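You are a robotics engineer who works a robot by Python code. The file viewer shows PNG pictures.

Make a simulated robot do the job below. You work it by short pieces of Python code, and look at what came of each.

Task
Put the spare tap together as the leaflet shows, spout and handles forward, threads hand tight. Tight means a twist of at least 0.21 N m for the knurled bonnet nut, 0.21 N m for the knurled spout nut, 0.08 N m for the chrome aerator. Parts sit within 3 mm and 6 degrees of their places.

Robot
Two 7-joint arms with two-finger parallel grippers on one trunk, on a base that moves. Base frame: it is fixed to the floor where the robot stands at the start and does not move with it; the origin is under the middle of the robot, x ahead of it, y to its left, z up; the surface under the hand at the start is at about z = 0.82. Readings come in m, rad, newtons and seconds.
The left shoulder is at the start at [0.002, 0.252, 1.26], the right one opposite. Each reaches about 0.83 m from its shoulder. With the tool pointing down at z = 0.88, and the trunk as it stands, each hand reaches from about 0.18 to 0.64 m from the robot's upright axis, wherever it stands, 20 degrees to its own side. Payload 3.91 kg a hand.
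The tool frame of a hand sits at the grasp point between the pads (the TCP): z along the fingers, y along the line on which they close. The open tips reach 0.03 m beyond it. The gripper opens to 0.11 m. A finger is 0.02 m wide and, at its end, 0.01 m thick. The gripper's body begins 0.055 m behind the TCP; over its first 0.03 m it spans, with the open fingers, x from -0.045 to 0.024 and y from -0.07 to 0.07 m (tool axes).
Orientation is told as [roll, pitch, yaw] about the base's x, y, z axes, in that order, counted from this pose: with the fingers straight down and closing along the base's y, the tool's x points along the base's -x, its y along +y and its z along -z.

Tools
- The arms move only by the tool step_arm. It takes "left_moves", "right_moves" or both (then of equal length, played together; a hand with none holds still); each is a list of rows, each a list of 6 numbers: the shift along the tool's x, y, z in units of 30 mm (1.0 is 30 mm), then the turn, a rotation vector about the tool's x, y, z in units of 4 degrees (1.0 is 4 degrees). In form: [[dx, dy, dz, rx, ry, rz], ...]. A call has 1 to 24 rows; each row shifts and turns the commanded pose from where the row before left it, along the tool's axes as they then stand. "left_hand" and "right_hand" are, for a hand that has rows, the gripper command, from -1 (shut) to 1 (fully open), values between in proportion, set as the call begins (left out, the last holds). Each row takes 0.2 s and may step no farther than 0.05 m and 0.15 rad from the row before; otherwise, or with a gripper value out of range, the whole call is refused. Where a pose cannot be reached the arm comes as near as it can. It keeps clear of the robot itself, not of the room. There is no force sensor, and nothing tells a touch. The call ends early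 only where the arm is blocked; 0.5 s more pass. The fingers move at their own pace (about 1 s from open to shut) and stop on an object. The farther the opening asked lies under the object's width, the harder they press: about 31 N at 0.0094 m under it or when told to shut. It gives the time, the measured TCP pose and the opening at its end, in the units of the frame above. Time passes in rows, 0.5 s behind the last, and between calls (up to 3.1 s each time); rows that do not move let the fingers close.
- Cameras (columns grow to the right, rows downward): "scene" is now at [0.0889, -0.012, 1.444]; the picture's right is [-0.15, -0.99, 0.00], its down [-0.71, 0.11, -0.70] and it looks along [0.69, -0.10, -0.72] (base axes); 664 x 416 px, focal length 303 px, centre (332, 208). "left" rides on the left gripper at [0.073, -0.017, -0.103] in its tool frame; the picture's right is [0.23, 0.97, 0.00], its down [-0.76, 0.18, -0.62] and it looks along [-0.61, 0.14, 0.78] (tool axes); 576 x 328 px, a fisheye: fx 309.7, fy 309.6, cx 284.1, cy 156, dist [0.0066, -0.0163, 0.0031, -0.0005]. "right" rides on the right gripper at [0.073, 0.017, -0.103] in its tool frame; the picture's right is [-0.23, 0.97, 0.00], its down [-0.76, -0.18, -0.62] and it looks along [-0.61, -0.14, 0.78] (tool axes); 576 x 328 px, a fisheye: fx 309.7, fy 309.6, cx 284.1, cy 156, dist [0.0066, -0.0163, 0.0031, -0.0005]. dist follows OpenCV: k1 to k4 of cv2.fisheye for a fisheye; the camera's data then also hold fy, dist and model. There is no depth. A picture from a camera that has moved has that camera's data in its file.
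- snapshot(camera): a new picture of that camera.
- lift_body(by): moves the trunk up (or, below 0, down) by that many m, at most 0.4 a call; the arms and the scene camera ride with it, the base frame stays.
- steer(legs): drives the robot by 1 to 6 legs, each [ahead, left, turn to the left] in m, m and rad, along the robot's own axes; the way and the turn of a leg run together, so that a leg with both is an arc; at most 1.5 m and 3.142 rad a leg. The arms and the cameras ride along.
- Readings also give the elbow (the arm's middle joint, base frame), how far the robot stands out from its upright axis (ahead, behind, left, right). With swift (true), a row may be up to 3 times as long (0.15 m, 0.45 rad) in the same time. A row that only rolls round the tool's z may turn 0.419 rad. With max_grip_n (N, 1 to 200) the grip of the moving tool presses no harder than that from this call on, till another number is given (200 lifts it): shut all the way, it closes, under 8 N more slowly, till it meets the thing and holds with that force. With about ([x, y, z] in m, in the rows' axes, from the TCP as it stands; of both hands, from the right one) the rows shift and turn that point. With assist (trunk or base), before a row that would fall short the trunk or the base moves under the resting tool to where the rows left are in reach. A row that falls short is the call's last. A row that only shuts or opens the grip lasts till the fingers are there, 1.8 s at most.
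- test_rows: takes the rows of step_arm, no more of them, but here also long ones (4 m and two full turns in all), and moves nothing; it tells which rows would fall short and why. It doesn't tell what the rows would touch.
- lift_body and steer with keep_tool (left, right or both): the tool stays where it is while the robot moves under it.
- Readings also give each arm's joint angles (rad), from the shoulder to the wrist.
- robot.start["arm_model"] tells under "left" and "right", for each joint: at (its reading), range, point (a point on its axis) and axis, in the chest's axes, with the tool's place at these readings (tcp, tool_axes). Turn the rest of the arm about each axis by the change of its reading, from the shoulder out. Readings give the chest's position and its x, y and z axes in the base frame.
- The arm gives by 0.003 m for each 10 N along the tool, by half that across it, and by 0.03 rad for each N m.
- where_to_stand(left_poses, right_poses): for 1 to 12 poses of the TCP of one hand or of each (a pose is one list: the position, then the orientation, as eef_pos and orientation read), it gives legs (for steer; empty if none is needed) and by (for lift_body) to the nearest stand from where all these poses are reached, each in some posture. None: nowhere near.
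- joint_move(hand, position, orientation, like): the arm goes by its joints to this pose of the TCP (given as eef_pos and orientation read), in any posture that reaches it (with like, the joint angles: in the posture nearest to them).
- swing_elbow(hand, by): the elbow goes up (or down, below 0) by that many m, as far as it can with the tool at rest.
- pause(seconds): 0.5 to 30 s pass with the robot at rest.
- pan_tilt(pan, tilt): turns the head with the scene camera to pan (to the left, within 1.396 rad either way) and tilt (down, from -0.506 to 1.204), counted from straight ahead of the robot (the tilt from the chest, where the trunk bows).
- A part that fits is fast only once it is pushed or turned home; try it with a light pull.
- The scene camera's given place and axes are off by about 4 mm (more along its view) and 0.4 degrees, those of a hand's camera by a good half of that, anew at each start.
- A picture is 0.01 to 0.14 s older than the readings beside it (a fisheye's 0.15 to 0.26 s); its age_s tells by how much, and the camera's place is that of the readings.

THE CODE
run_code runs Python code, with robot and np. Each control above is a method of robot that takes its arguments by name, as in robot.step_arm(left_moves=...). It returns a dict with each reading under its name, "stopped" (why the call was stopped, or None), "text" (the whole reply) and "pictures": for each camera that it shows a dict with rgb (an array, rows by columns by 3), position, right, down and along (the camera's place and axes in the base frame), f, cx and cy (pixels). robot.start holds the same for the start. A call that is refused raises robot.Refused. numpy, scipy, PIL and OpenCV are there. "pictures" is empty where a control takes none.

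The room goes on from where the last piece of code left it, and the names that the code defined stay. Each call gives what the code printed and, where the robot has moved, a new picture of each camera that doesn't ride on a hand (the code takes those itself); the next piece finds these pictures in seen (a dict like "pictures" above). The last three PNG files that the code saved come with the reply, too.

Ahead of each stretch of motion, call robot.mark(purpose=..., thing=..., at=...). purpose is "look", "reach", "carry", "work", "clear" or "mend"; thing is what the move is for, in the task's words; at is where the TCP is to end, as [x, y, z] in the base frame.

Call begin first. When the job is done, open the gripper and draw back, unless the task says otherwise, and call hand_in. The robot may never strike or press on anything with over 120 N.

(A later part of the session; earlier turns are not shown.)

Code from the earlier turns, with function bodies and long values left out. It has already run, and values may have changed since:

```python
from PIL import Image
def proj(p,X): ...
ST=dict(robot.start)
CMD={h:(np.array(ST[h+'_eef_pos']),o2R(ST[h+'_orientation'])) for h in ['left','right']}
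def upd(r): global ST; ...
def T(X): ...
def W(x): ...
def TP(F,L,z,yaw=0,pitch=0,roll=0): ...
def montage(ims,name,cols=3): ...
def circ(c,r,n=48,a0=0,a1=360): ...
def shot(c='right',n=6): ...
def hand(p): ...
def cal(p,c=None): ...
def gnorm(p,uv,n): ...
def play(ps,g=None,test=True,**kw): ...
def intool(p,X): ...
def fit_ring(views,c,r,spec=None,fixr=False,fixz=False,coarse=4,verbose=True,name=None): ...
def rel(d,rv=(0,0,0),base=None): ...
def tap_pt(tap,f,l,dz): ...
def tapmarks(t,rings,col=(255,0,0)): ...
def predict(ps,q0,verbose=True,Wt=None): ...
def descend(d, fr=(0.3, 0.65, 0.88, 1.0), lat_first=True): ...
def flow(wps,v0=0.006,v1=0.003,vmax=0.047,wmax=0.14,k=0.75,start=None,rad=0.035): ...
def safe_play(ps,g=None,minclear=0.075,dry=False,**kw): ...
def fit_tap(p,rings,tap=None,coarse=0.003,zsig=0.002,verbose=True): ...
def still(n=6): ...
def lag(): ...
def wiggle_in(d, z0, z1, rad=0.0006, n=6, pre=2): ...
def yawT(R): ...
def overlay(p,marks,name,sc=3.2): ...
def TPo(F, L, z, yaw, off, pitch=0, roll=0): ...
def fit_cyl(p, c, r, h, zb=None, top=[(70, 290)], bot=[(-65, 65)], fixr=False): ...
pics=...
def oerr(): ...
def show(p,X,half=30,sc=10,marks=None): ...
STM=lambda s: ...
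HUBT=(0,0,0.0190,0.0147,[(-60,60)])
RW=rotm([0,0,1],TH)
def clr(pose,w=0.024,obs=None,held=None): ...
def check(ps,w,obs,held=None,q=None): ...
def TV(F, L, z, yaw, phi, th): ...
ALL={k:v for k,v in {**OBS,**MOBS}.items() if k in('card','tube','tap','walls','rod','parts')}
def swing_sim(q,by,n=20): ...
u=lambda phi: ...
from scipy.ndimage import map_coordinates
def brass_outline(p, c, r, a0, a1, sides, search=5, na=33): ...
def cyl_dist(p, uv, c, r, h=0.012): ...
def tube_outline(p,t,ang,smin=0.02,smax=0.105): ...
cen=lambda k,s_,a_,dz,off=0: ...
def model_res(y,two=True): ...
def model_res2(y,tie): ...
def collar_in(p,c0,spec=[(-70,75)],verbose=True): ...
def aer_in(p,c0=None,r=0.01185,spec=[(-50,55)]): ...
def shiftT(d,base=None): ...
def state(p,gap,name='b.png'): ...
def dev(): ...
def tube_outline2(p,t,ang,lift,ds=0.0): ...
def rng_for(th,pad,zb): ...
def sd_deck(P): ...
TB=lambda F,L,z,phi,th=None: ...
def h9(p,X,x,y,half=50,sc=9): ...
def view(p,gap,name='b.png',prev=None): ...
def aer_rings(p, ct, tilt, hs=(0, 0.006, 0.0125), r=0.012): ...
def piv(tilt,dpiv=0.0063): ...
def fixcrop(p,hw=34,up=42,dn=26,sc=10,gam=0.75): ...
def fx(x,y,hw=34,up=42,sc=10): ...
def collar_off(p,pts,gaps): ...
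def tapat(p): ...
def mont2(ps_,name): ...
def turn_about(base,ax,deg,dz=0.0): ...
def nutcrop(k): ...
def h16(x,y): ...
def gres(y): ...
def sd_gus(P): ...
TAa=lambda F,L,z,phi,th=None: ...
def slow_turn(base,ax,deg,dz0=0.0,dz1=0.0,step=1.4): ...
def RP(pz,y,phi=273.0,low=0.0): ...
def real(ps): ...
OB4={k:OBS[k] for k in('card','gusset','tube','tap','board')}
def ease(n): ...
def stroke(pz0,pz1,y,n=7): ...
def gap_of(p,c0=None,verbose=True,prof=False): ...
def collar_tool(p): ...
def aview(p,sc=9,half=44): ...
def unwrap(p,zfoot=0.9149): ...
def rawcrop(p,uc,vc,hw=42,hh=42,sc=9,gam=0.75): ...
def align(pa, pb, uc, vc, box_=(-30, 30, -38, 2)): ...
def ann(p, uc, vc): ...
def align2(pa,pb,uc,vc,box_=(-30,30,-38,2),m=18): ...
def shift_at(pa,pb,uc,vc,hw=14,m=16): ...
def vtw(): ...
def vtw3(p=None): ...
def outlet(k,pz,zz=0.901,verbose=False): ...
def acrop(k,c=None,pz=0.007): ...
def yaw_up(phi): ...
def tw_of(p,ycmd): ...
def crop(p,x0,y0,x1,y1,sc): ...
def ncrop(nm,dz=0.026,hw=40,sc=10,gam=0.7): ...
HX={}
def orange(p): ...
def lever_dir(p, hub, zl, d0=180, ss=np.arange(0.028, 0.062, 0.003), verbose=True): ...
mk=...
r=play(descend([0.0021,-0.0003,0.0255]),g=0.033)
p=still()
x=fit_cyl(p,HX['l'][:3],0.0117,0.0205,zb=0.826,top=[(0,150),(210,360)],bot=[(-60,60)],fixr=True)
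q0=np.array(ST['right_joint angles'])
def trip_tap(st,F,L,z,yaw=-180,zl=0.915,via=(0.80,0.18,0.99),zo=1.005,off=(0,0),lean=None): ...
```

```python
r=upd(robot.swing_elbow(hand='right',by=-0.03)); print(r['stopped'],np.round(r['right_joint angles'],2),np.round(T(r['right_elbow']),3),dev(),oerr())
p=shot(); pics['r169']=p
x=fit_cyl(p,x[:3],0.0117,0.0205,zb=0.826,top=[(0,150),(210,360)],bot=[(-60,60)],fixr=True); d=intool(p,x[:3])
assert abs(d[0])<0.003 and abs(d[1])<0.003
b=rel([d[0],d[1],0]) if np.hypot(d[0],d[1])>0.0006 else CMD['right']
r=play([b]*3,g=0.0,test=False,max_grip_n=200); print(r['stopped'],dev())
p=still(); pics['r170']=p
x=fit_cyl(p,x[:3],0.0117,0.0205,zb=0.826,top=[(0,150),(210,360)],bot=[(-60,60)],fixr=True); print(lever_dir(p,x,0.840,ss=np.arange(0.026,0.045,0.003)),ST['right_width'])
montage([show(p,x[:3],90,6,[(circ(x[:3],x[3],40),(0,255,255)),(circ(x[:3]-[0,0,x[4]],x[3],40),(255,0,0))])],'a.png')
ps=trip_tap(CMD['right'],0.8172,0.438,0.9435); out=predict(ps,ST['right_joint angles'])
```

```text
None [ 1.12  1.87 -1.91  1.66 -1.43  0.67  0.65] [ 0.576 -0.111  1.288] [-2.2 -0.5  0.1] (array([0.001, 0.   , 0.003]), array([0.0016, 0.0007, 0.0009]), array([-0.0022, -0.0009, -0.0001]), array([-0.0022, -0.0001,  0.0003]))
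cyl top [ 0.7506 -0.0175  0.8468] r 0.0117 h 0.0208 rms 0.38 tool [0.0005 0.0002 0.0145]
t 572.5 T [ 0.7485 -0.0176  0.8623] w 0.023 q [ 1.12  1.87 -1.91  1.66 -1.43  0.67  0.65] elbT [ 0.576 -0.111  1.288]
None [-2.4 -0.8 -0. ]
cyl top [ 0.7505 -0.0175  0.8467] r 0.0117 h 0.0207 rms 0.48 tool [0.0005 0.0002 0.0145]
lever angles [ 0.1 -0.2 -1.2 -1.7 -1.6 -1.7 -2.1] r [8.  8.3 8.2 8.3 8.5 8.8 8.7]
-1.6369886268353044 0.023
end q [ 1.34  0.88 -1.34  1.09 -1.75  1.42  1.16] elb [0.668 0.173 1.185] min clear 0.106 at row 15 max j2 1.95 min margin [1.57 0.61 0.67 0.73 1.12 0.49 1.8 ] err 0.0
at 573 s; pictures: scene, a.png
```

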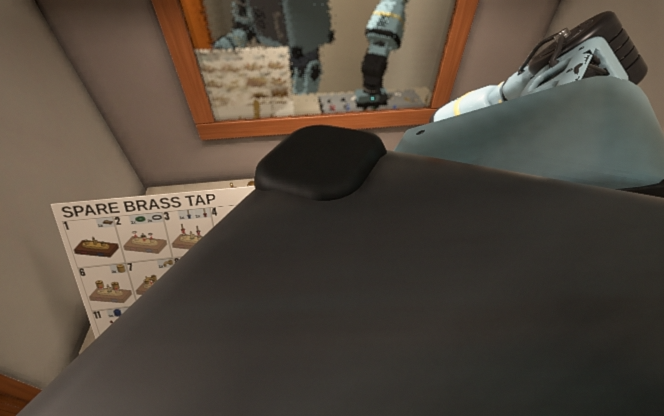

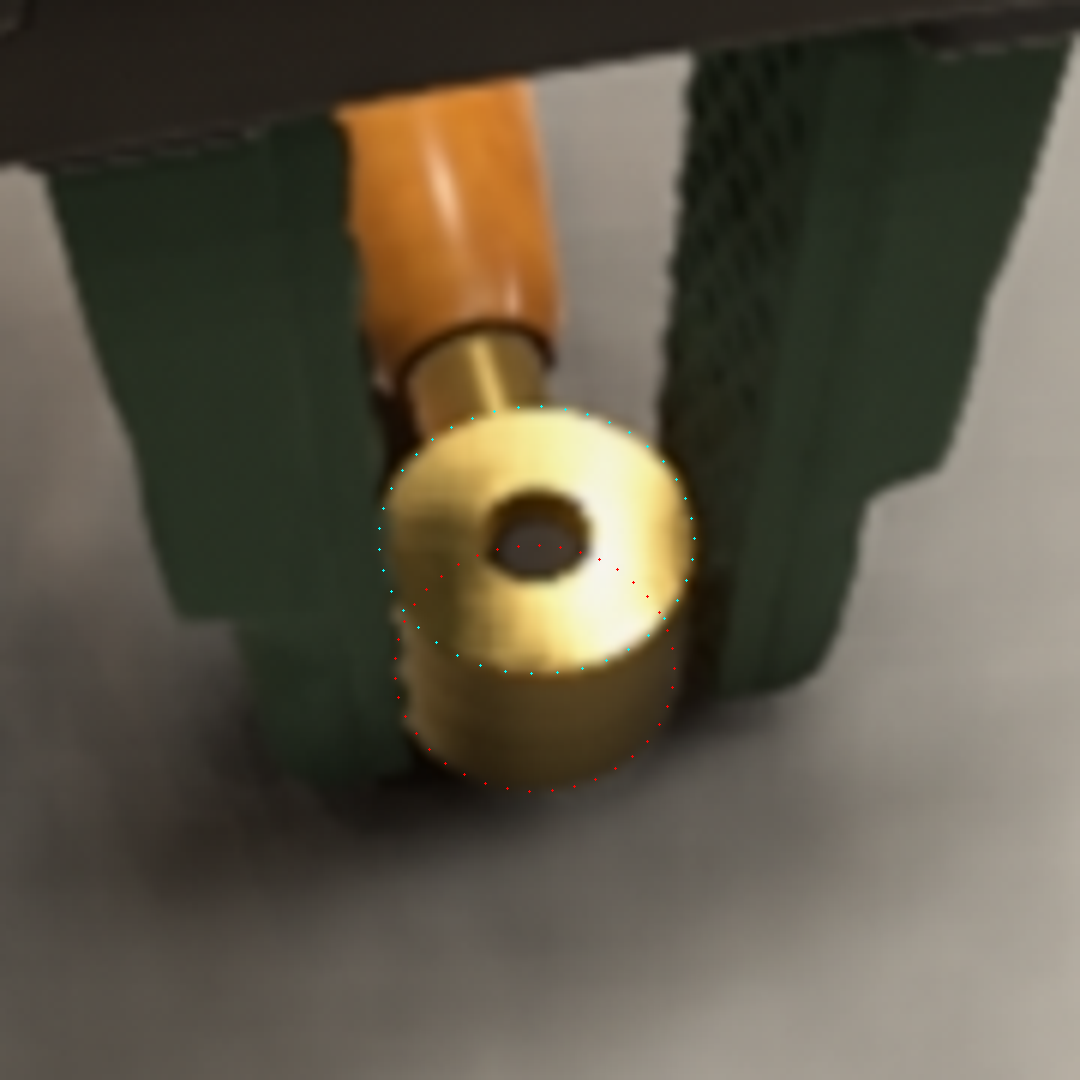

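```python
hh=np.array([0.0005,0.0002,0.0352])
ps=trip_tap(CMD['right'],0.8172+0.001,0.438+0.0008,0.982,off=hh,via=(0.80,0.18,0.998),zo=1.012,zl=0.925); ps+=[ps[-1]]
HHELD=np.r_[[[hh[0]+0.0117*np.cos(a),0.0117*np.sin(a),0.0352] for a in np.arange(0,6.28,0.5)],[[-s,y_,0.033] for s in np.arange(0.02,0.071,0.005) for y_ in(-0.008,0,0.008)]]
out=check(ps,0.023,ALL,HHELD); print(np.round([T(x[0]) for x in ps[:6]],4))
robot.mark(purpose='carry',thing='first handle',at=[float(x) for x in W([0.8172,0.438,0.944])])
r=safe_play(ps); print(r['stopped'],dev(),oerr())
p=still(); pics['r171']=p
RGL=[(0,0.051,0.0145,0.0212,[(-100,100)]),STM(-1),(0,-0.051,0.0145,0.0212,[(-120,120)]),HUBT]
t1=fit_tap(p,RGL,dict(c=W([0.8178,0.3876,0.8948]),yaw=0.0),coarse=0.003,zsig=0.001)
print(intool(p,tap_pt(t1,0,0.051,0.0435)))
t_,Rr=hand(p)
overlay(p,tapmarks(t1,RGL+[STM(1)])+[(circ(t_+Rr@[0.0005,0.0002,z],0.0117,36),(0,255,255)) for z in(0.0145,0.0352)],'a.png')
```

```text
end q [ 1.38  0.9  -1.31  1.13 -1.75  1.51  1.17] elb [0.671 0.169 1.198] min clear 0.125 at row 15 max j2 1.97 min margin [1.56 0.6  0.67 0.71 1.11 0.46 1.8 ] err 0.0
{'card': (0.0996, 7), 'tube': (0.0352, 11), 'tap': (0.0105, 15), 'walls': (0.0379, 13), 'rod': (0.1751, 0), 'parts': (-0.0138, 0)}
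arm: card 0.075 lowest 1.036 wall 0.197 max dq [0.04 0.13 0.11 0.14 0.03 0.11 0.09]
[[ 0.7507 -0.0167  0.869 ]
 [ 0.7507 -0.0166  0.8847]
 [ 0.7539 -0.0039  0.9181]
 [ 0.7633  0.0336  0.9418]
 [ 0.7736  0.0747  0.9589]
 [ 0.7838  0.1167  0.9739]]
end q [ 1.38  0.9  -1.31  1.13 -1.75  1.51  1.17] elb [0.671 0.169 1.198] min clear 0.125 at row 15 max j2 1.97 min margin [1.56 0.6  0.67 0.71 1.11 0.46 1.8 ] err 0.0
rows 17
t 576.6 T [0.8158 0.438  0.9815] w 0.023 q [ 1.38  0.91 -1.29  1.16 -1.76  1.51  1.18] elbT [0.673 0.164 1.193]
None [-2.  -0.8  0.1] (array([0.001, 0.002, 0.002]), array([0.0005, 0.0023, 0.0016]), array([-0.0019, -0.001 , -0.0005]), array([-0.002 , -0.0006,  0.0007]))
tap T [0.8178 0.3873 0.8936] yaw 0.08 rms [(0.6, 24), (0.54, 21), (0.72, 18), (0.4, 16)]
[0.0016 0.0006 0.0446]
at 577 s; pictures: scene, a.png
```

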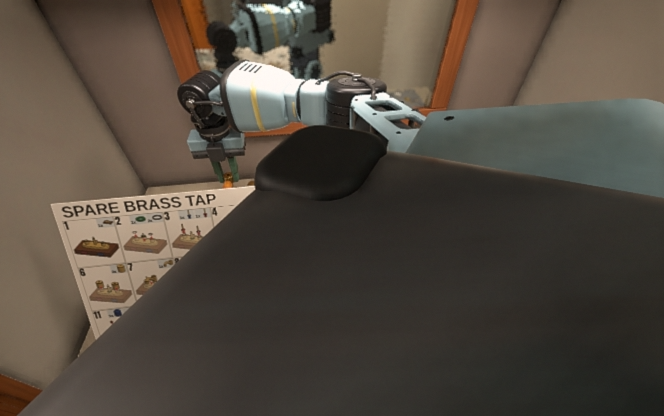

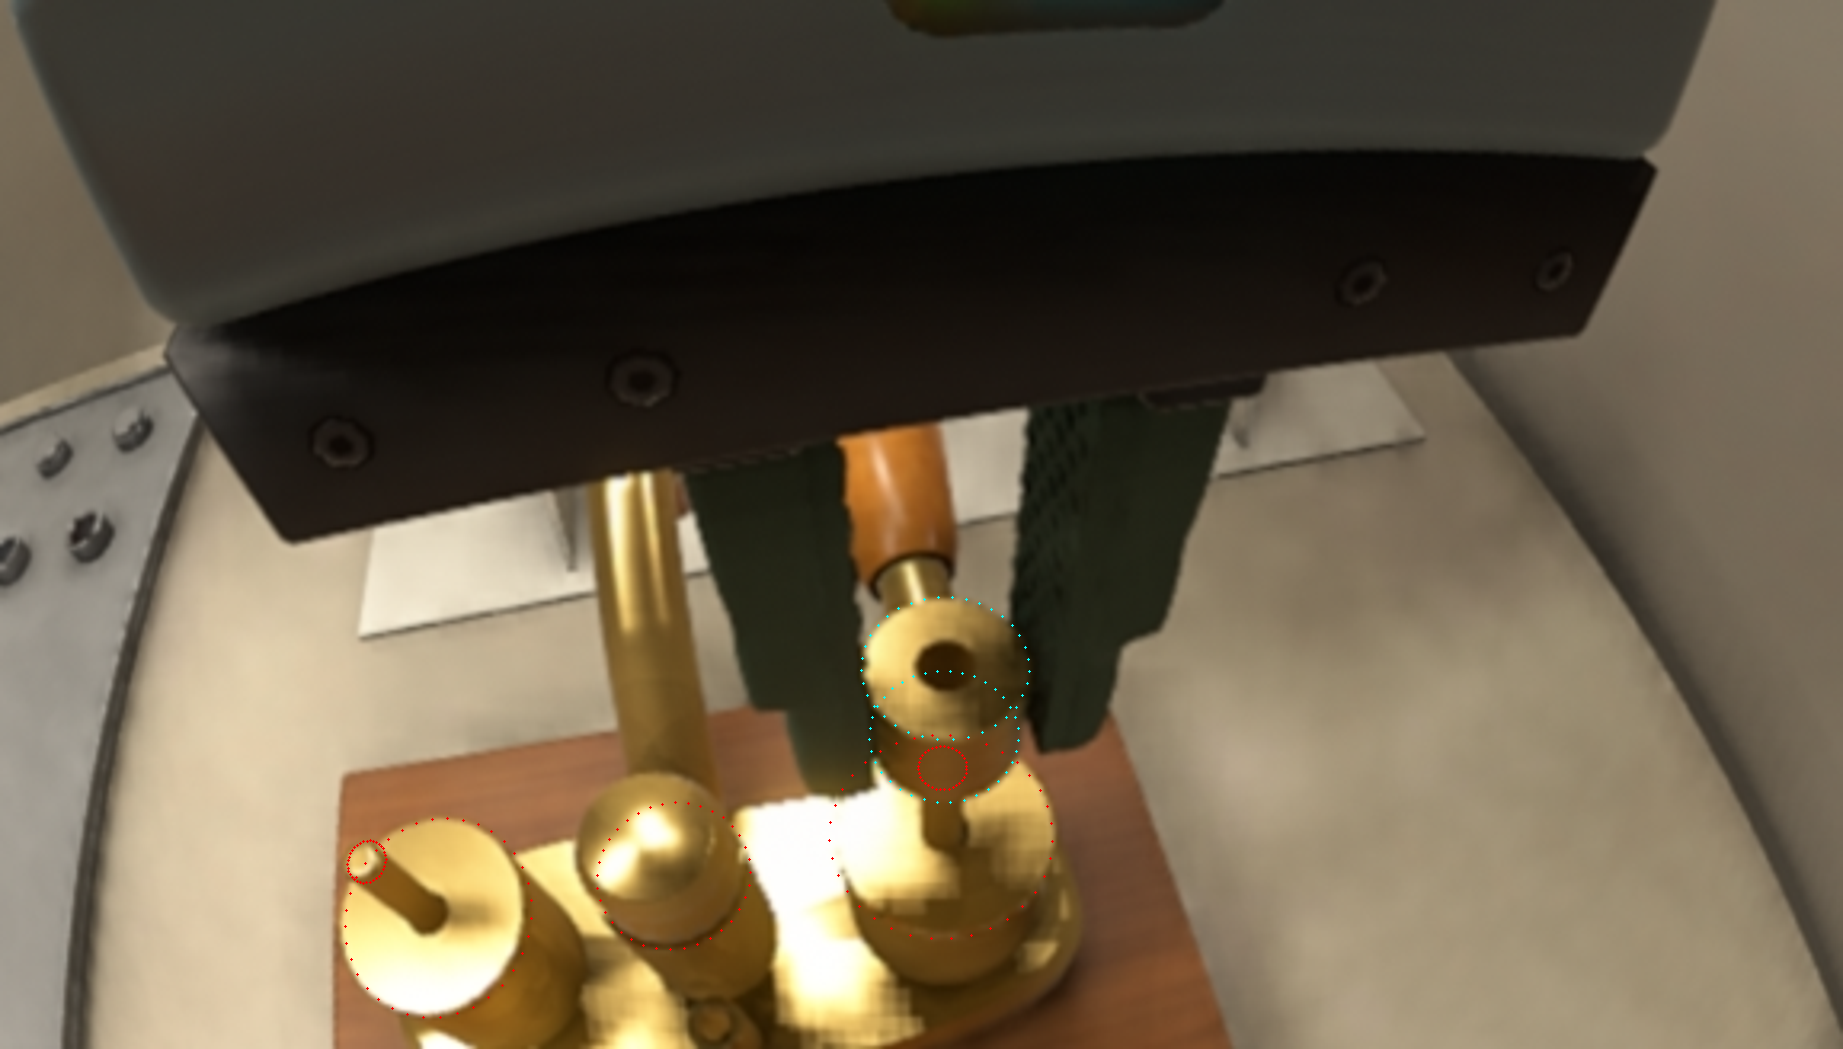

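```python
def stem_fit(p,top,z0,z1,r=0.004,verbose=True):
    # sideways place of an upright pin from its two outlines between depths z0..z1 under 'top'
    q=cal(p); o=np.array(q['position']); out=[]
    for dz in np.linspace(z0,z1,6):
        C=top-[0,0,dz]; n=np.cross(C-o,[0,0,1]); n/=np.linalg.norm(n); n*=np.sign(n@hand(p)[1][:,1]); ds=np.arange(-0.0018,0.00181,0.00003); e=[]
        for sg in(1,-1):
            uv=proj(q,C+np.outer(sg*r+ds,n)); N=np.gradient(uv,axis=0); N/=np.linalg.norm(N,axis=1)[:,None]; e.append(sg*r+ds[gnorm(p,uv,N).argmax()])
        out.append([(e[0]+e[1])/2,(e[0]-e[1])/2])
    out=np.array(out)
    if verbose: print('pin side',np.round(out[:,0]*1000,2),'r',np.round(out[:,1]*1000,2))
    return np.median(out[:,0])*n
p=pics['r171']
for zs in (0.001,0.0002):
    RGL=[(0,0.051,0.0145,0.0207,[(-120,-50),(50,120)]),(0,-0.051,0.0432,0.0037,[(0,360)]),(0,-0.051,0.0145,0.0207,[(0,360)]),HUBT]
    t1=fit_tap(p,RGL,dict(c=W([0.8178,0.3876,0.8948]),yaw=0.0),coarse=0.003,zsig=zs); S=tap_pt(t1,0,0.051,0.0435); print(intool(p,S)); d=stem_fit(p,S,0.021,0.028); print(intool(p,S+d))
t_,Rr=hand(p)
x=fit_cyl(p,t_+Rr@[0.0005,0.0002,0.0145],0.0117,0.0207,zb=(t_+Rr@[0.0005,0.0002,0.0352])[2],top=[(0,150),(210,360)],bot=[(-60,60)],fixr=True)
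S=S+d
mk=[(circ(S-[0,0,0.029],0.004,24),(255,0,0)),(circ(S-[0,0,0.029],0.0207,48),(255,0,0)),(circ(x[:3]-[0,0,x[4]],0.0117,36),(0,255,255))]
p2=pics['r166']; t2=fit_tap(p2,[(0,0.051,0.0432,0.0037,[(0,360)]),(0,-0.051,0.0432,0.0037,[(0,360)]),(0,0.051,0.0145,0.0207,[(-120,120)]),(0,-0.051,0.0145,0.0207,[(0,360)]),HUBT],dict(c=W([0.8178,0.3876,0.8948]),yaw=0.0),coarse=0.003,zsig=0.001); S2=tap_pt(t2,0,0.051,0.0435)
montage([show(p,S-[0,0,0.025],45,10,mk),show(p2,S2-[0,0,0.02],45,10,[(circ(S2-[0,0,0.029],0.004,24),(255,0,0)),(circ(S2,0.004,24),(255,0,0)),(circ(S2-[0,0,0.029],0.0207,48),(255,0,0))])],'a.png')
```

```text
tap T [0.8187 0.3872 0.8968] yaw -0.06 rms [(0.32, 16), (0.58, 24), (0.4, 57), (0.34, 16)]
[0.0027 0.0007 0.0414]
pin side [ 0.12 -0.16 -0.46 -0.49 -0.51 -0.52] r [4.   3.78 4.08 4.11 4.15 4.16]
[0.0028 0.0002 0.0414]
tap T [0.8186 0.3872 0.8965] yaw -0.1 rms [(0.46, 16), (0.62, 24), (0.36, 57), (0.38, 16)]
[0.0027 0.0008 0.0417]
pin side [-0.25 -0.54 -0.57 -0.58 -0.6  -0.61] r [3.74 4.06 4.09 4.11 4.15 4.16]
[0.0028 0.0002 0.0417]
cyl top [0.8164 0.4389 0.9666] r 0.0117 h 0.0201 rms 0.47 tool [0.0003 0.     0.0151]
tap T [0.8173 0.3879 0.8951] yaw -0.0 rms [(0.52, 53), (0.66, 51), (0.52, 26), (0.62, 53), (0.49, 2)]
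at 577 s; pictures: a.png
```

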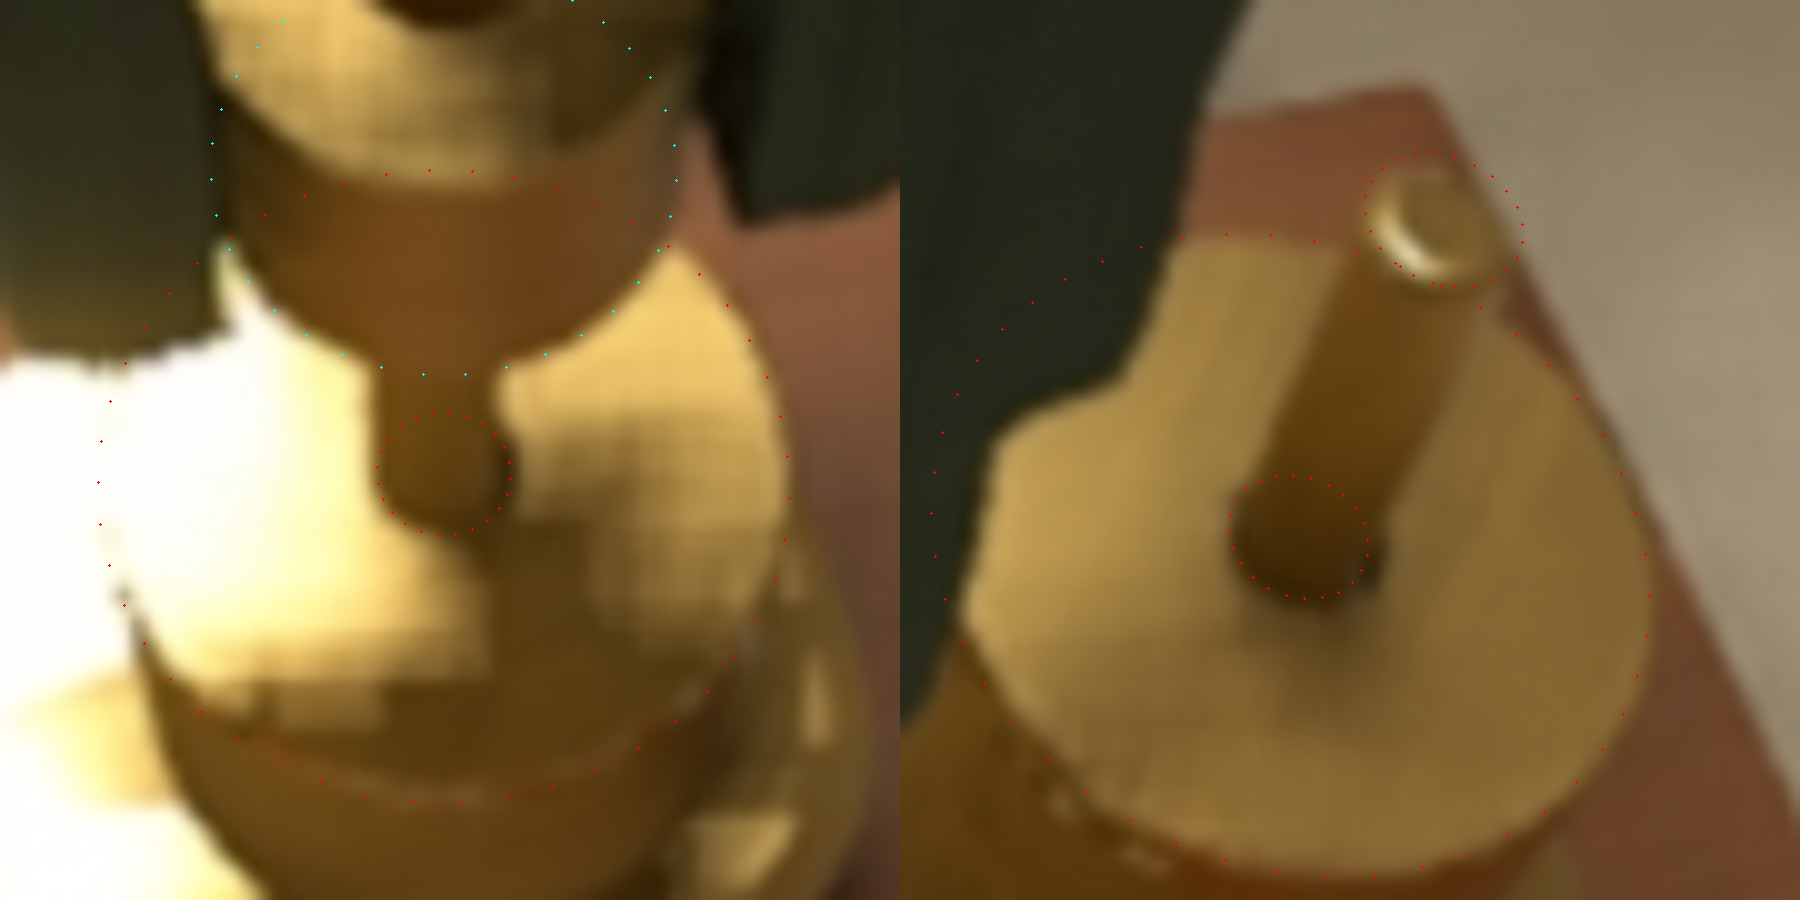

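```python
r=play(wiggle_in([0.0016,0.0004],0.0068,0.0128,rad=0.0006,n=6,pre=2)); print(r['stopped'],dev(),lag(),oerr())
p=still(); pics['r172']=p
RGL=[(0,0.051,0.0145,0.021,[(-120,-50),(50,120)]),(0,-0.051,0.0432,0.0037,[(0,360)]),(0,-0.051,0.0145,0.021,[(0,360)]),HUBT]
t1=fit_tap(p,RGL,dict(c=W([0.8178,0.3876,0.8948]),yaw=0.0),coarse=0.003,zsig=0.0002); S=tap_pt(t1,0,0.051,0.0435); print(intool(p,S),lag())
t_,Rr=hand(p)
mk=[(circ(S-[0,0,0.029],0.004,24),(255,0,0)),(circ(S-[0,0,0.029],0.021,48),(255,0,0))]+[(circ(t_+Rr@[0.0005,0.0002,z],0.0117,36),(0,255,255)) for z in(0.0145,0.0352)]
montage([show(p,S-[0,0,0.005],70,8,mk)],'a.png')
```

```text
t 579.0 T [0.8178 0.4376 0.9687] w 0.023 q [ 1.36  0.9  -1.3   1.13 -1.76  1.49  1.17] elbT [0.669 0.17  1.189]
None [-1.5 -0.8  0.1] 0.00011588813765517347 (array([ 0.002, -0.001,  0.002]), array([-0.0003, -0.0028,  0.0011]), array([-0.0015, -0.001 , -0.0005]), array([-0.0016, -0.0007,  0.0007]))
tap T [0.8191 0.3872 0.8951] yaw 0.07 rms [(0.92, 13), (0.53, 45), (0.67, 32), (0.21, 18)]
[ 0.0009 -0.0001  0.029 ] 0.0004116090934590533
at 579 s; pictures: scene, a.png
```

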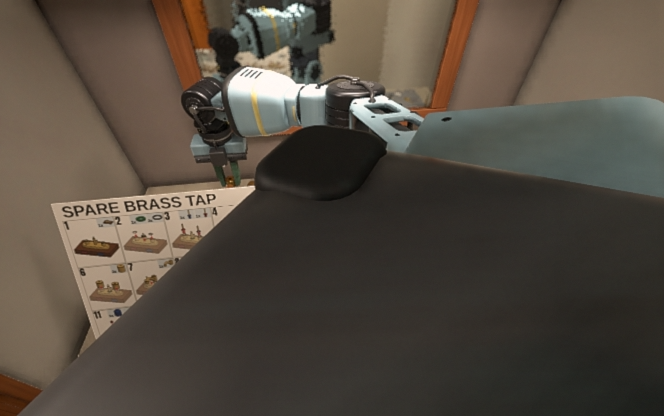

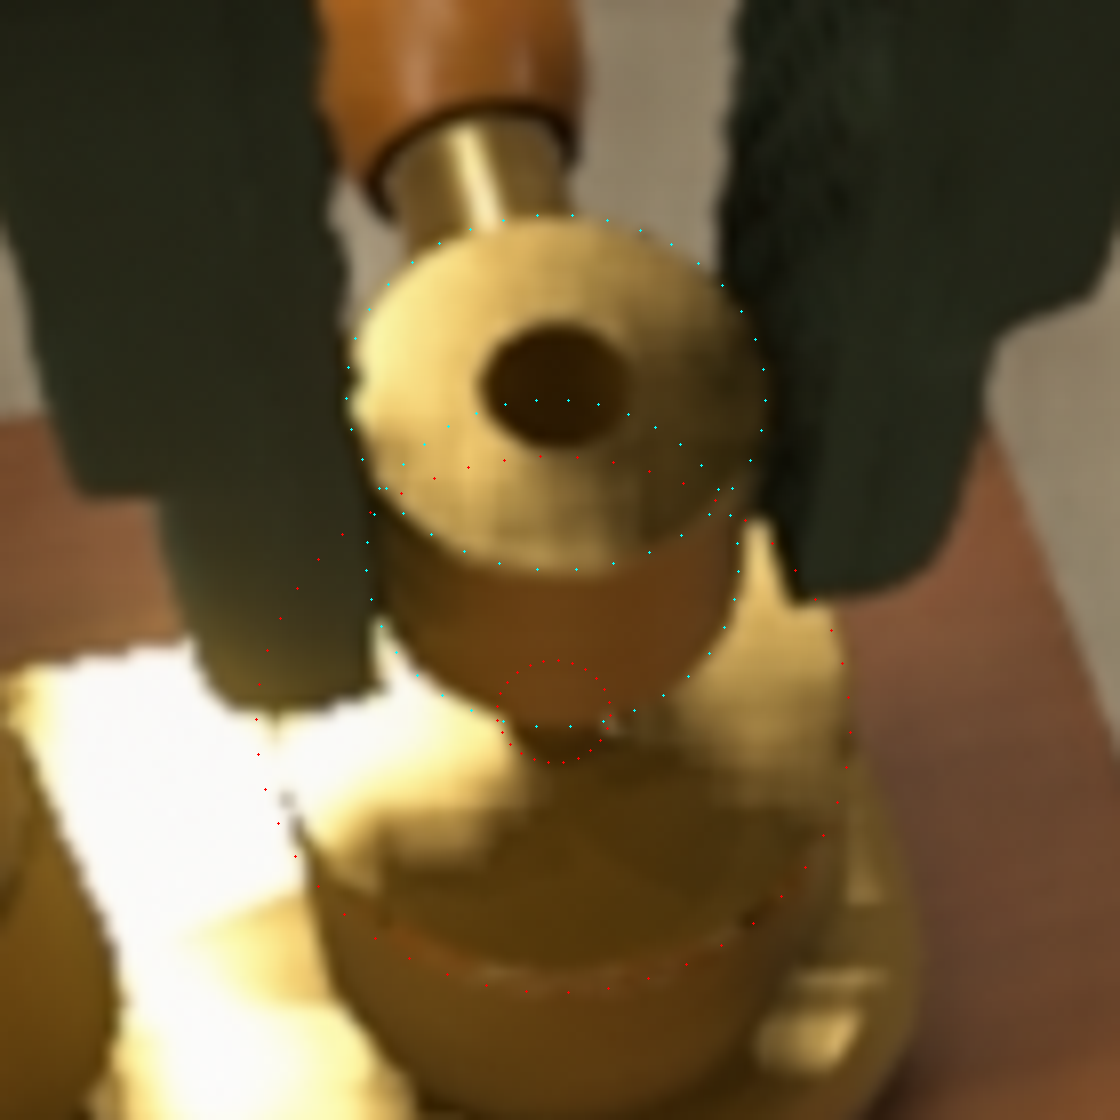

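```python
r=play([rel([0,0,z]) for z in (0.003,0.009,0.015,0.020,0.023,0.025,0.0265)]); print(r['stopped'],dev(),lag(),oerr())
p=still(); pics['r173']=p
def handle_state(p,side,name='a.png'):
    RG_=[(0,side*0.051,0.0145,0.021,[(-75,75)]),HUBT,(0,-side*0.051,0.0145,0.021,[(-110,110)])]
    t1=fit_tap(p,RG_,dict(c=W([0.8180,0.3876,0.8948]),yaw=0.0),coarse=0.003,zsig=0.0002); S=tap_pt(t1,0,side*0.051,0.0435); print('stem top in tool',intool(p,S),'lag',round(lag(),4))
    t_,Rr=hand(p)
    mk=[(circ(S,0.004,24),(255,0,0)),(circ(S-[0,0,0.029],0.021,48),(255,0,0))]+[(circ(t_+Rr@[hh[0],hh[1],z],0.0117,36),(0,255,255)) for z in(hh[2]-0.0207,hh[2])]
    montage([show(p,S-[0,0,0.015],70,8,mk)],name); return t1
t1=handle_state(p,1)
```

```text
t 581.0 T [0.8182 0.4387 0.9444] w 0.023 q [ 1.32  0.88 -1.3   1.09 -1.77  1.44  1.15] elbT [0.669 0.172 1.181]
None [-1.7 -0.7  1.1] 0.001149986530343372 (array([-0.   , -0.005, -0.   ]), array([ 0.    , -0.0031, -0.0014]), array([-0.0011,  0.0001,  0.0017]), array([-0.0023, -0.0016,  0.0006]))
tap T [0.8173 0.3874 0.8949] yaw 0.13 rms [(0.43, 19), (0.58, 13), (0.58, 25)]
stem top in tool [-0.0005 -0.0001  0.0041] lag 0.0013
at 582 s; pictures: scene, a.png
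```

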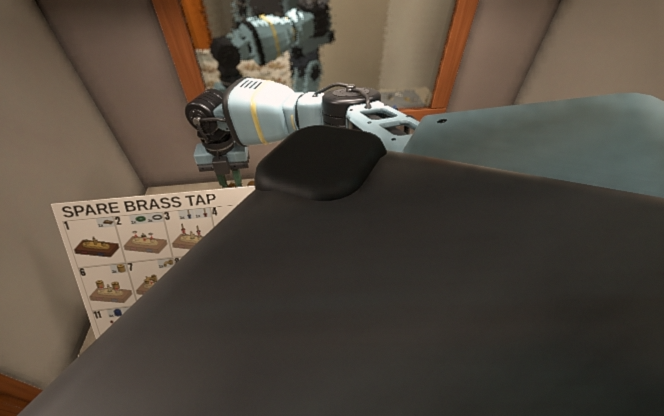

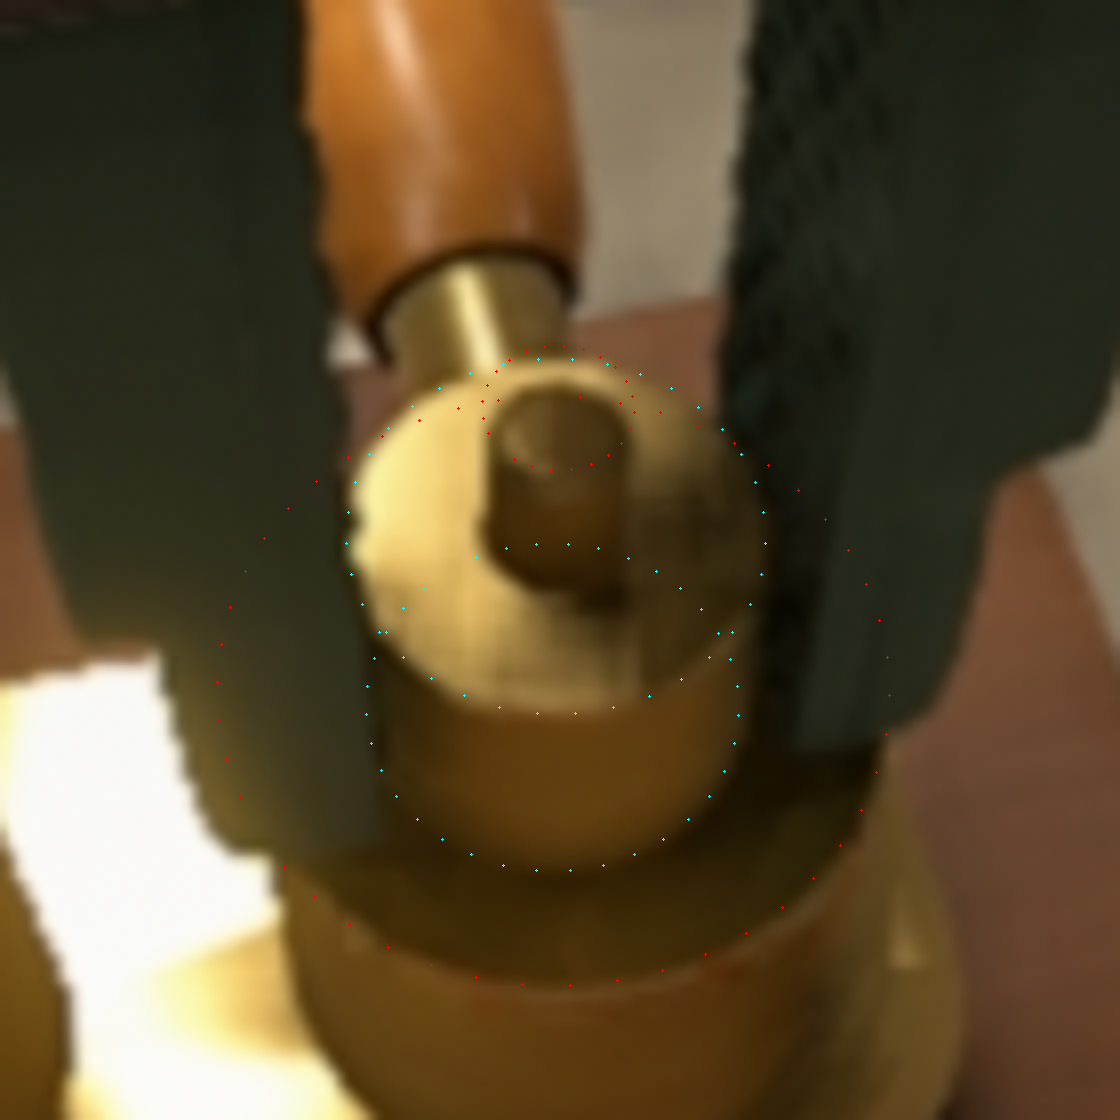

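```python
r=play([rel([0,0,z]) for z in (0.0015,0.003,0.004)]); print(r['stopped'],dev(),lag(),oerr())
p=still(); pics['r174']=p
t1=handle_state(p,1)
Image.fromarray(np.hstack([crop(pics[k],250,150,345,290,8) for k in ('r173','r174')])).save('a.png')
```

```text
t 582.3 T [0.8184 0.4387 0.9442] w 0.023 q [ 1.32  0.88 -1.3   1.09 -1.77  1.44  1.15] elbT [0.667 0.174 1.178]
None [-1.   0.1  5.6] 0.005629976926575075 (array([ 0.   , -0.003,  0.002]), array([ 0.0032, -0.0023,  0.0011]), array([-0.0009,  0.0001,  0.0055]), array([-0.0011,  0.0001,  0.0058]))
tap T [0.8174 0.3876 0.8948] yaw 0.21 rms [(0.46, 22), (0.64, 16), (0.62, 26)]
stem top in tool [-0.0006 -0.0003  0.004 ] lag 0.0056
at 583 s; pictures: scene, a.png
```

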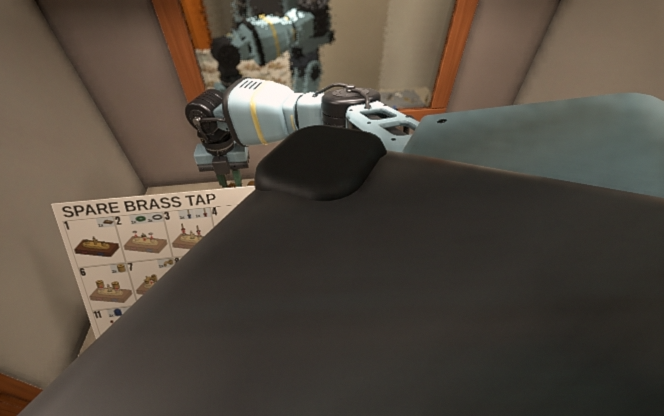

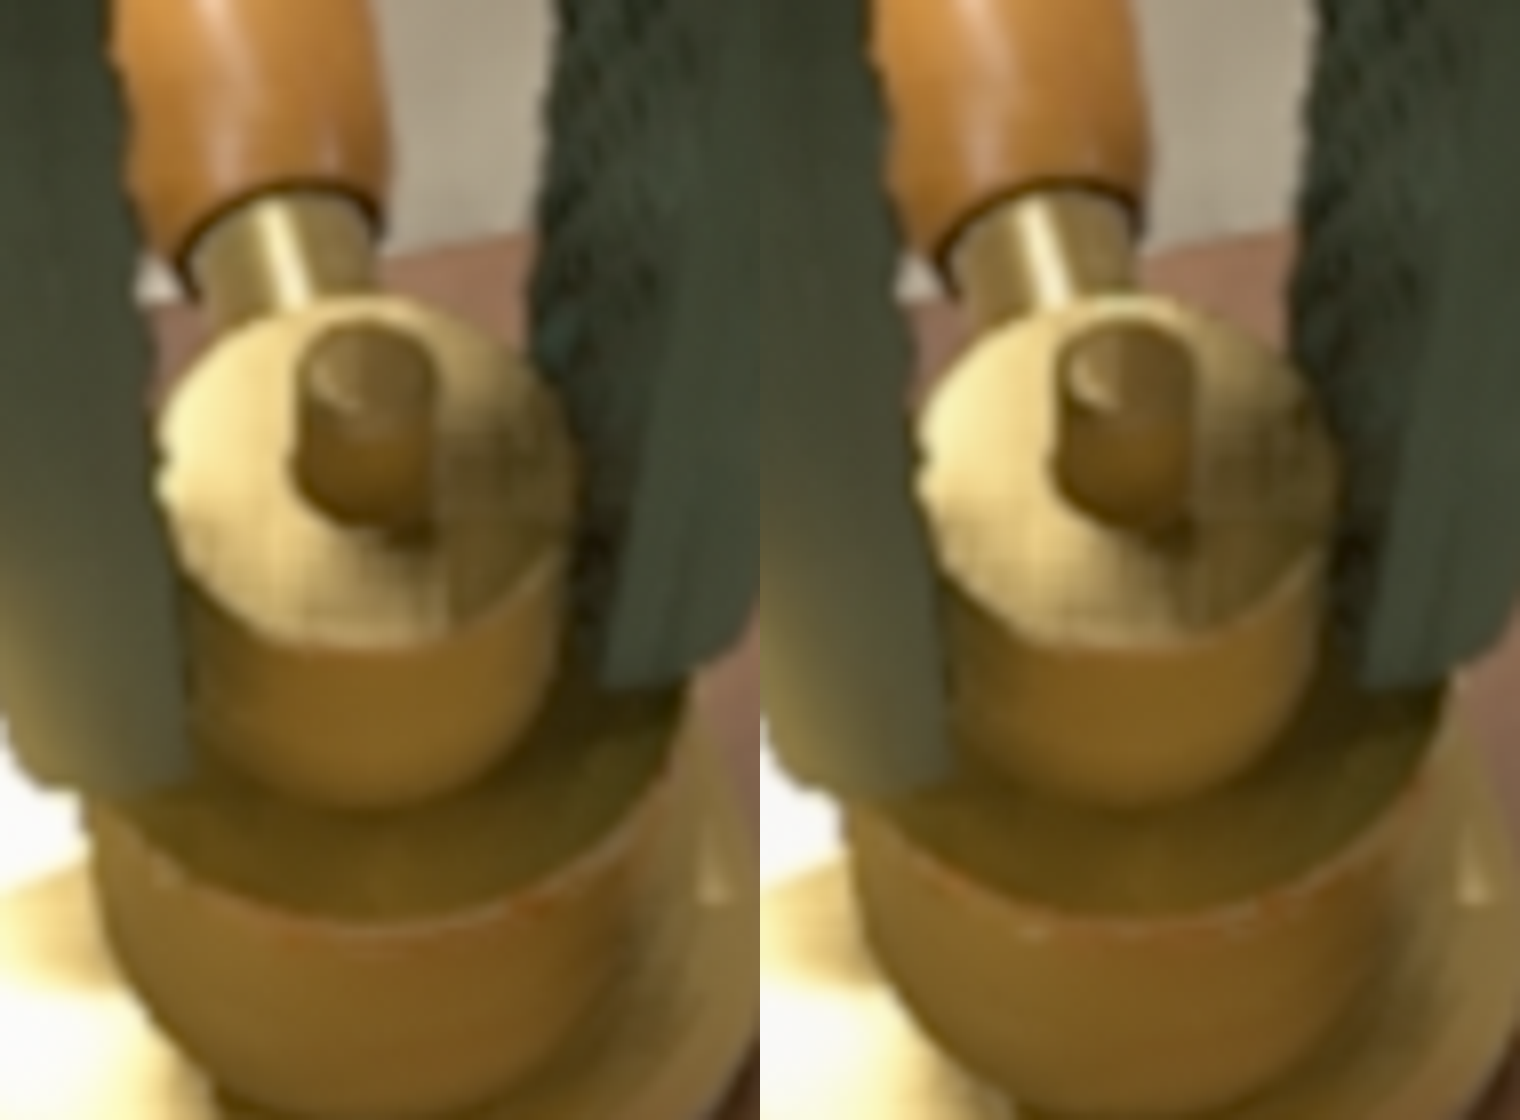

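```python
r=play([rel([0,0,z]) for z in (-0.003,-0.006,-0.0072)]); print(r['stopped'],dev(),lag(),oerr())
p=still(); pics['r175']=p
t1=handle_state(p,1); print(align2(pics['r174'],p,575-250-45,327-150-45,(-12,12,-6,6),8))
Image.fromarray(np.hstack([crop(pics[k],250,150,345,290,8) for k in ('r174','r175')])).save('a.png')
```

```text
t 583.8 T [0.8173 0.4382 0.9458] w 0.023 q [ 1.32  0.88 -1.3   1.1  -1.77  1.44  1.15] elbT [0.668 0.17  1.18 ]
None [-1.6 -0.3  0.1] 5.240788242355521e-05 (array([-0.001, -0.003, -0.   ]), array([ 0.0014, -0.0003, -0.0004]), array([-0.002 , -0.0004, -0.0001]), array([-0.0011, -0.0001,  0.0002]))
tap T [0.8175 0.3879 0.8962] yaw 0.1 rms [(0.41, 22), (0.8, 15), (0.56, 27)]
stem top in tool [-0.0008 -0.0002  0.006 ] lag 0.0002
(np.float64(-0.11890123784542084), np.float64(-2.570406526327133))
at 584 s; pictures: scene, a.png
```

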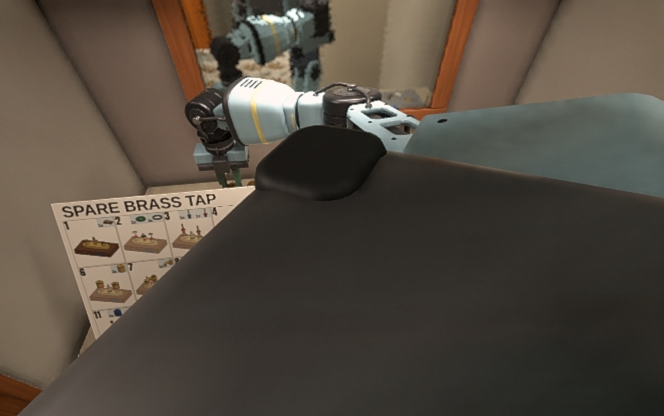

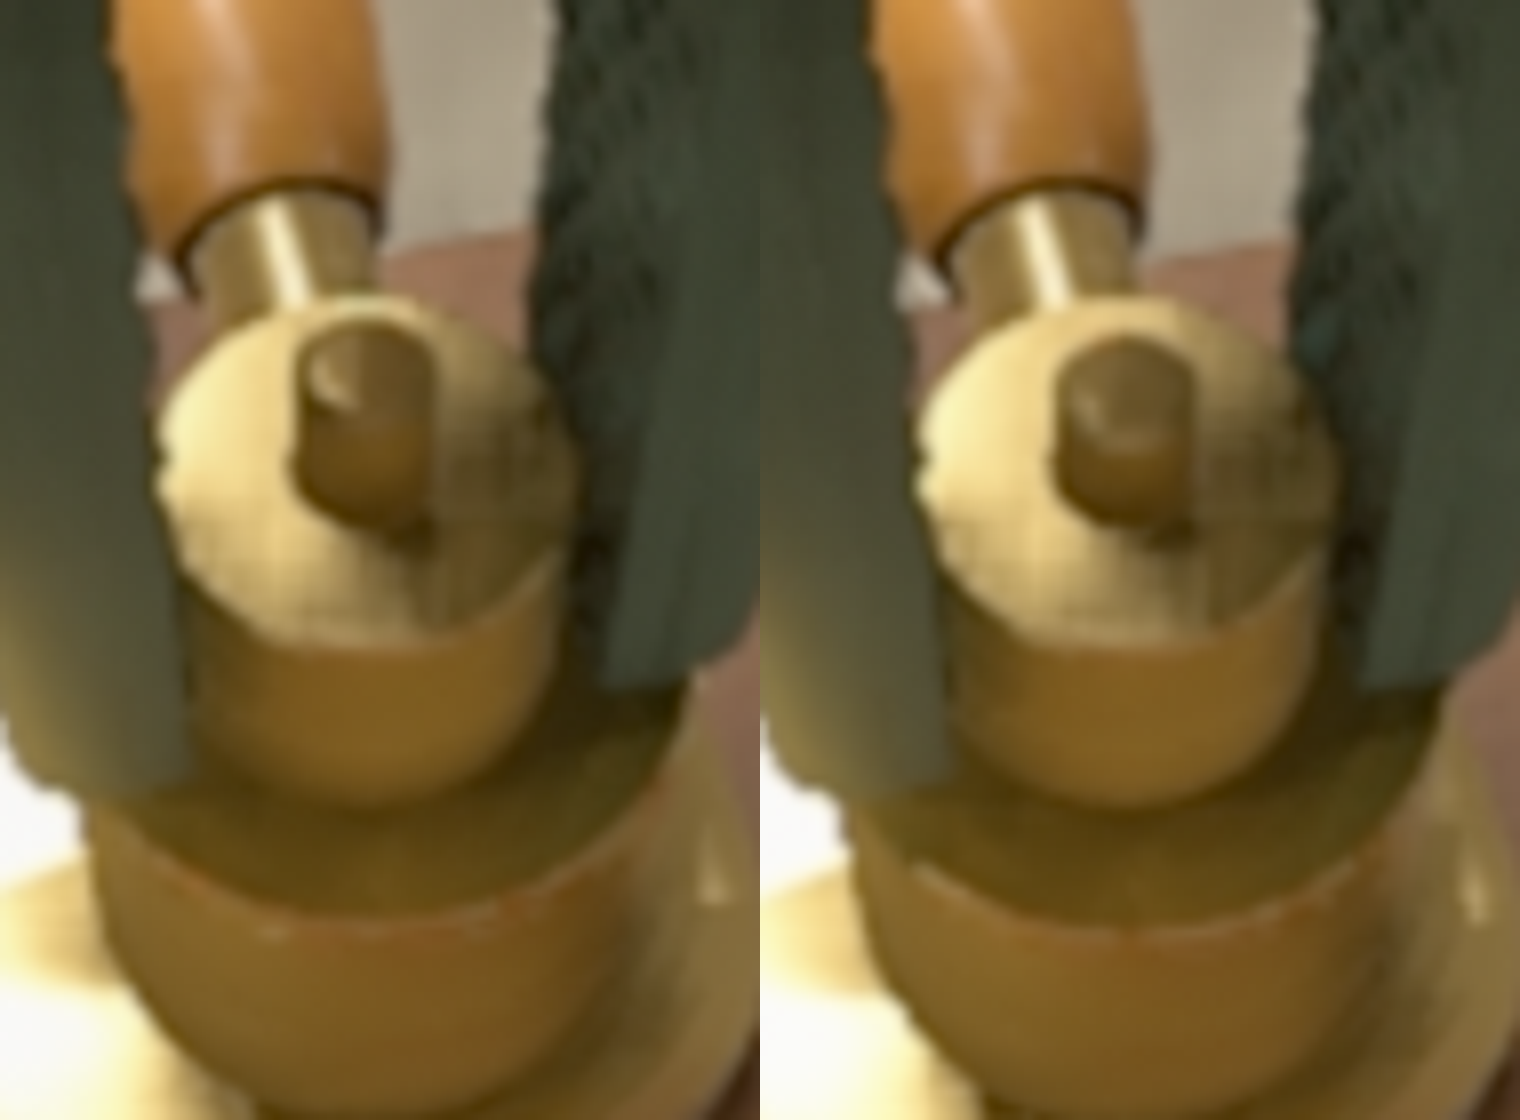

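```python
r=play([rel([0,0,0.0015]),rel([0,0,0.0025])]); print(dev())
c=T(CMD['right'][0])
robot.mark(purpose='clear',thing='first handle',at=[float(x) for x in W([c[0],c[1],1.0])])
r=play([CMD['right']],g=0.033,test=False)
p=shot(); pics['r176']=p
robot.mark(purpose='reach',thing='second handle',at=[float(x) for x in W([0.750,-0.078,0.861])])
ps=flow([TP(c[0],c[1],1.012,-180),TP(0.79,0.20,0.995,-180),TP(0.7523,-0.0772,0.925,-180),TP(0.7523,-0.0772,0.888,-180)]); ps+=[ps[-1]]
out=check(ps,0.033,ALL); print(len(ps),[min(clr(x,0.033,OB4).values()) for x in ps[:9]]); print(np.round([T(x[0]) for x in ps[:6]],4))
r=safe_play(ps); print(r['stopped'],dev(),oerr())
p=still(); pics['r177']=p
c,r_=fit_ring([p],W([0.750,-0.078,0.8467]),0.0117,None,fixz=True,fixr=True,coarse=4)
x=fit_cyl(p,c,0.0117,0.0207,zb=0.826,top=[(0,150),(210,360)],bot=[(-60,60)],fixr=True); print(lever_dir(p,x,0.840))
montage([show(p,x[:3],90,5,[(circ(x[:3],x[3],40),(0,255,255)),(circ(x[:3]-[0,0,x[4]],x[3],40),(255,0,0))]),crop(pics['r176'],210,110,390,290,5)],'a.png')
```

```text
t 584.8 T [0.818  0.4372 0.9446] w 0.023 q [ 1.32  0.88 -1.3   1.1  -1.77  1.44  1.15] elbT [0.669 0.168 1.178]
[-1.2 -1.1  0.8]
t 585.5 T [0.8176 0.4378 0.9443] w 0.0331 q [ 1.32  0.88 -1.3   1.1  -1.77  1.44  1.15] elbT [0.669 0.168 1.178]
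end q [ 1.17  1.98 -1.95  1.6  -1.29  0.72  0.4 ] elb [ 0.549 -0.133  1.303] min clear 0.107 at row 0 max j2 2.04 min margin [1.58 0.53 0.62 0.7  1.09 0.46 1.79] err 0.0
{'card': (0.0897, 7), 'tube': (0.0266, 0), 'tap': (0.0097, 0), 'walls': (0.0363, 0), 'rod': (0.1175, 16), 'parts': (0.01, 16)}
arm: card 0.057 lowest 1.054 wall 0.19 max dq [0.04 0.15 0.11 0.17 0.06 0.1  0.13]
18 [0.0094, 0.0098, 0.0312, 0.0388, 0.0365, 0.0396, 0.0745, 0.0897, 0.1025]
[[0.8193 0.4386 0.9501]
 [0.8193 0.4386 0.9665]
 [0.8174 0.4228 0.9997]
 [0.8118 0.3773 1.006 ]
 [0.8061 0.3311 1.0043]
 [0.8004 0.285  1.0009]]
end q [ 1.17  1.98 -1.95  1.6  -1.29  0.72  0.4 ] elb [ 0.549 -0.133  1.303] min clear 0.107 at row 0 max j2 2.04 min margin [1.58 0.53 0.62 0.7  1.09 0.46 1.79] err 0.0
rows 18
t 589.4 T [ 0.7517 -0.0791  0.8889] w 0.0331 q [ 1.16  1.97 -1.95  1.59 -1.28  0.71  0.4 ] elbT [ 0.548 -0.133  1.304]
None [-0.  -1.   0.3] (array([ 0.002, -0.003, -0.   ]), array([ 0.0032,  0.0001, -0.0019]), array([-0.0006, -0.0019,  0.0009]), array([ 0.0005, -0.    , -0.0003]))
ring T [ 0.7514 -0.0764  0.8467] r 0.0117 rms [(0.28, 60)]
cyl top [ 0.7511 -0.0763  0.8461] r 0.0117 h 0.0201 rms 0.22 tool [-0.0009 -0.      0.0396]
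lever angles [0.5 0.6 0.6 0.5 0.4 0.3 0.4 0.4 0.5 0.6 0.6 0.6] r [ 8.6  9.1  9.5  9.8 10.1 10.4 10.7 11.1 11.1 10.6  9.9  9.3]
0.5034506678616146
at 590 s; pictures: scene, a.png
```

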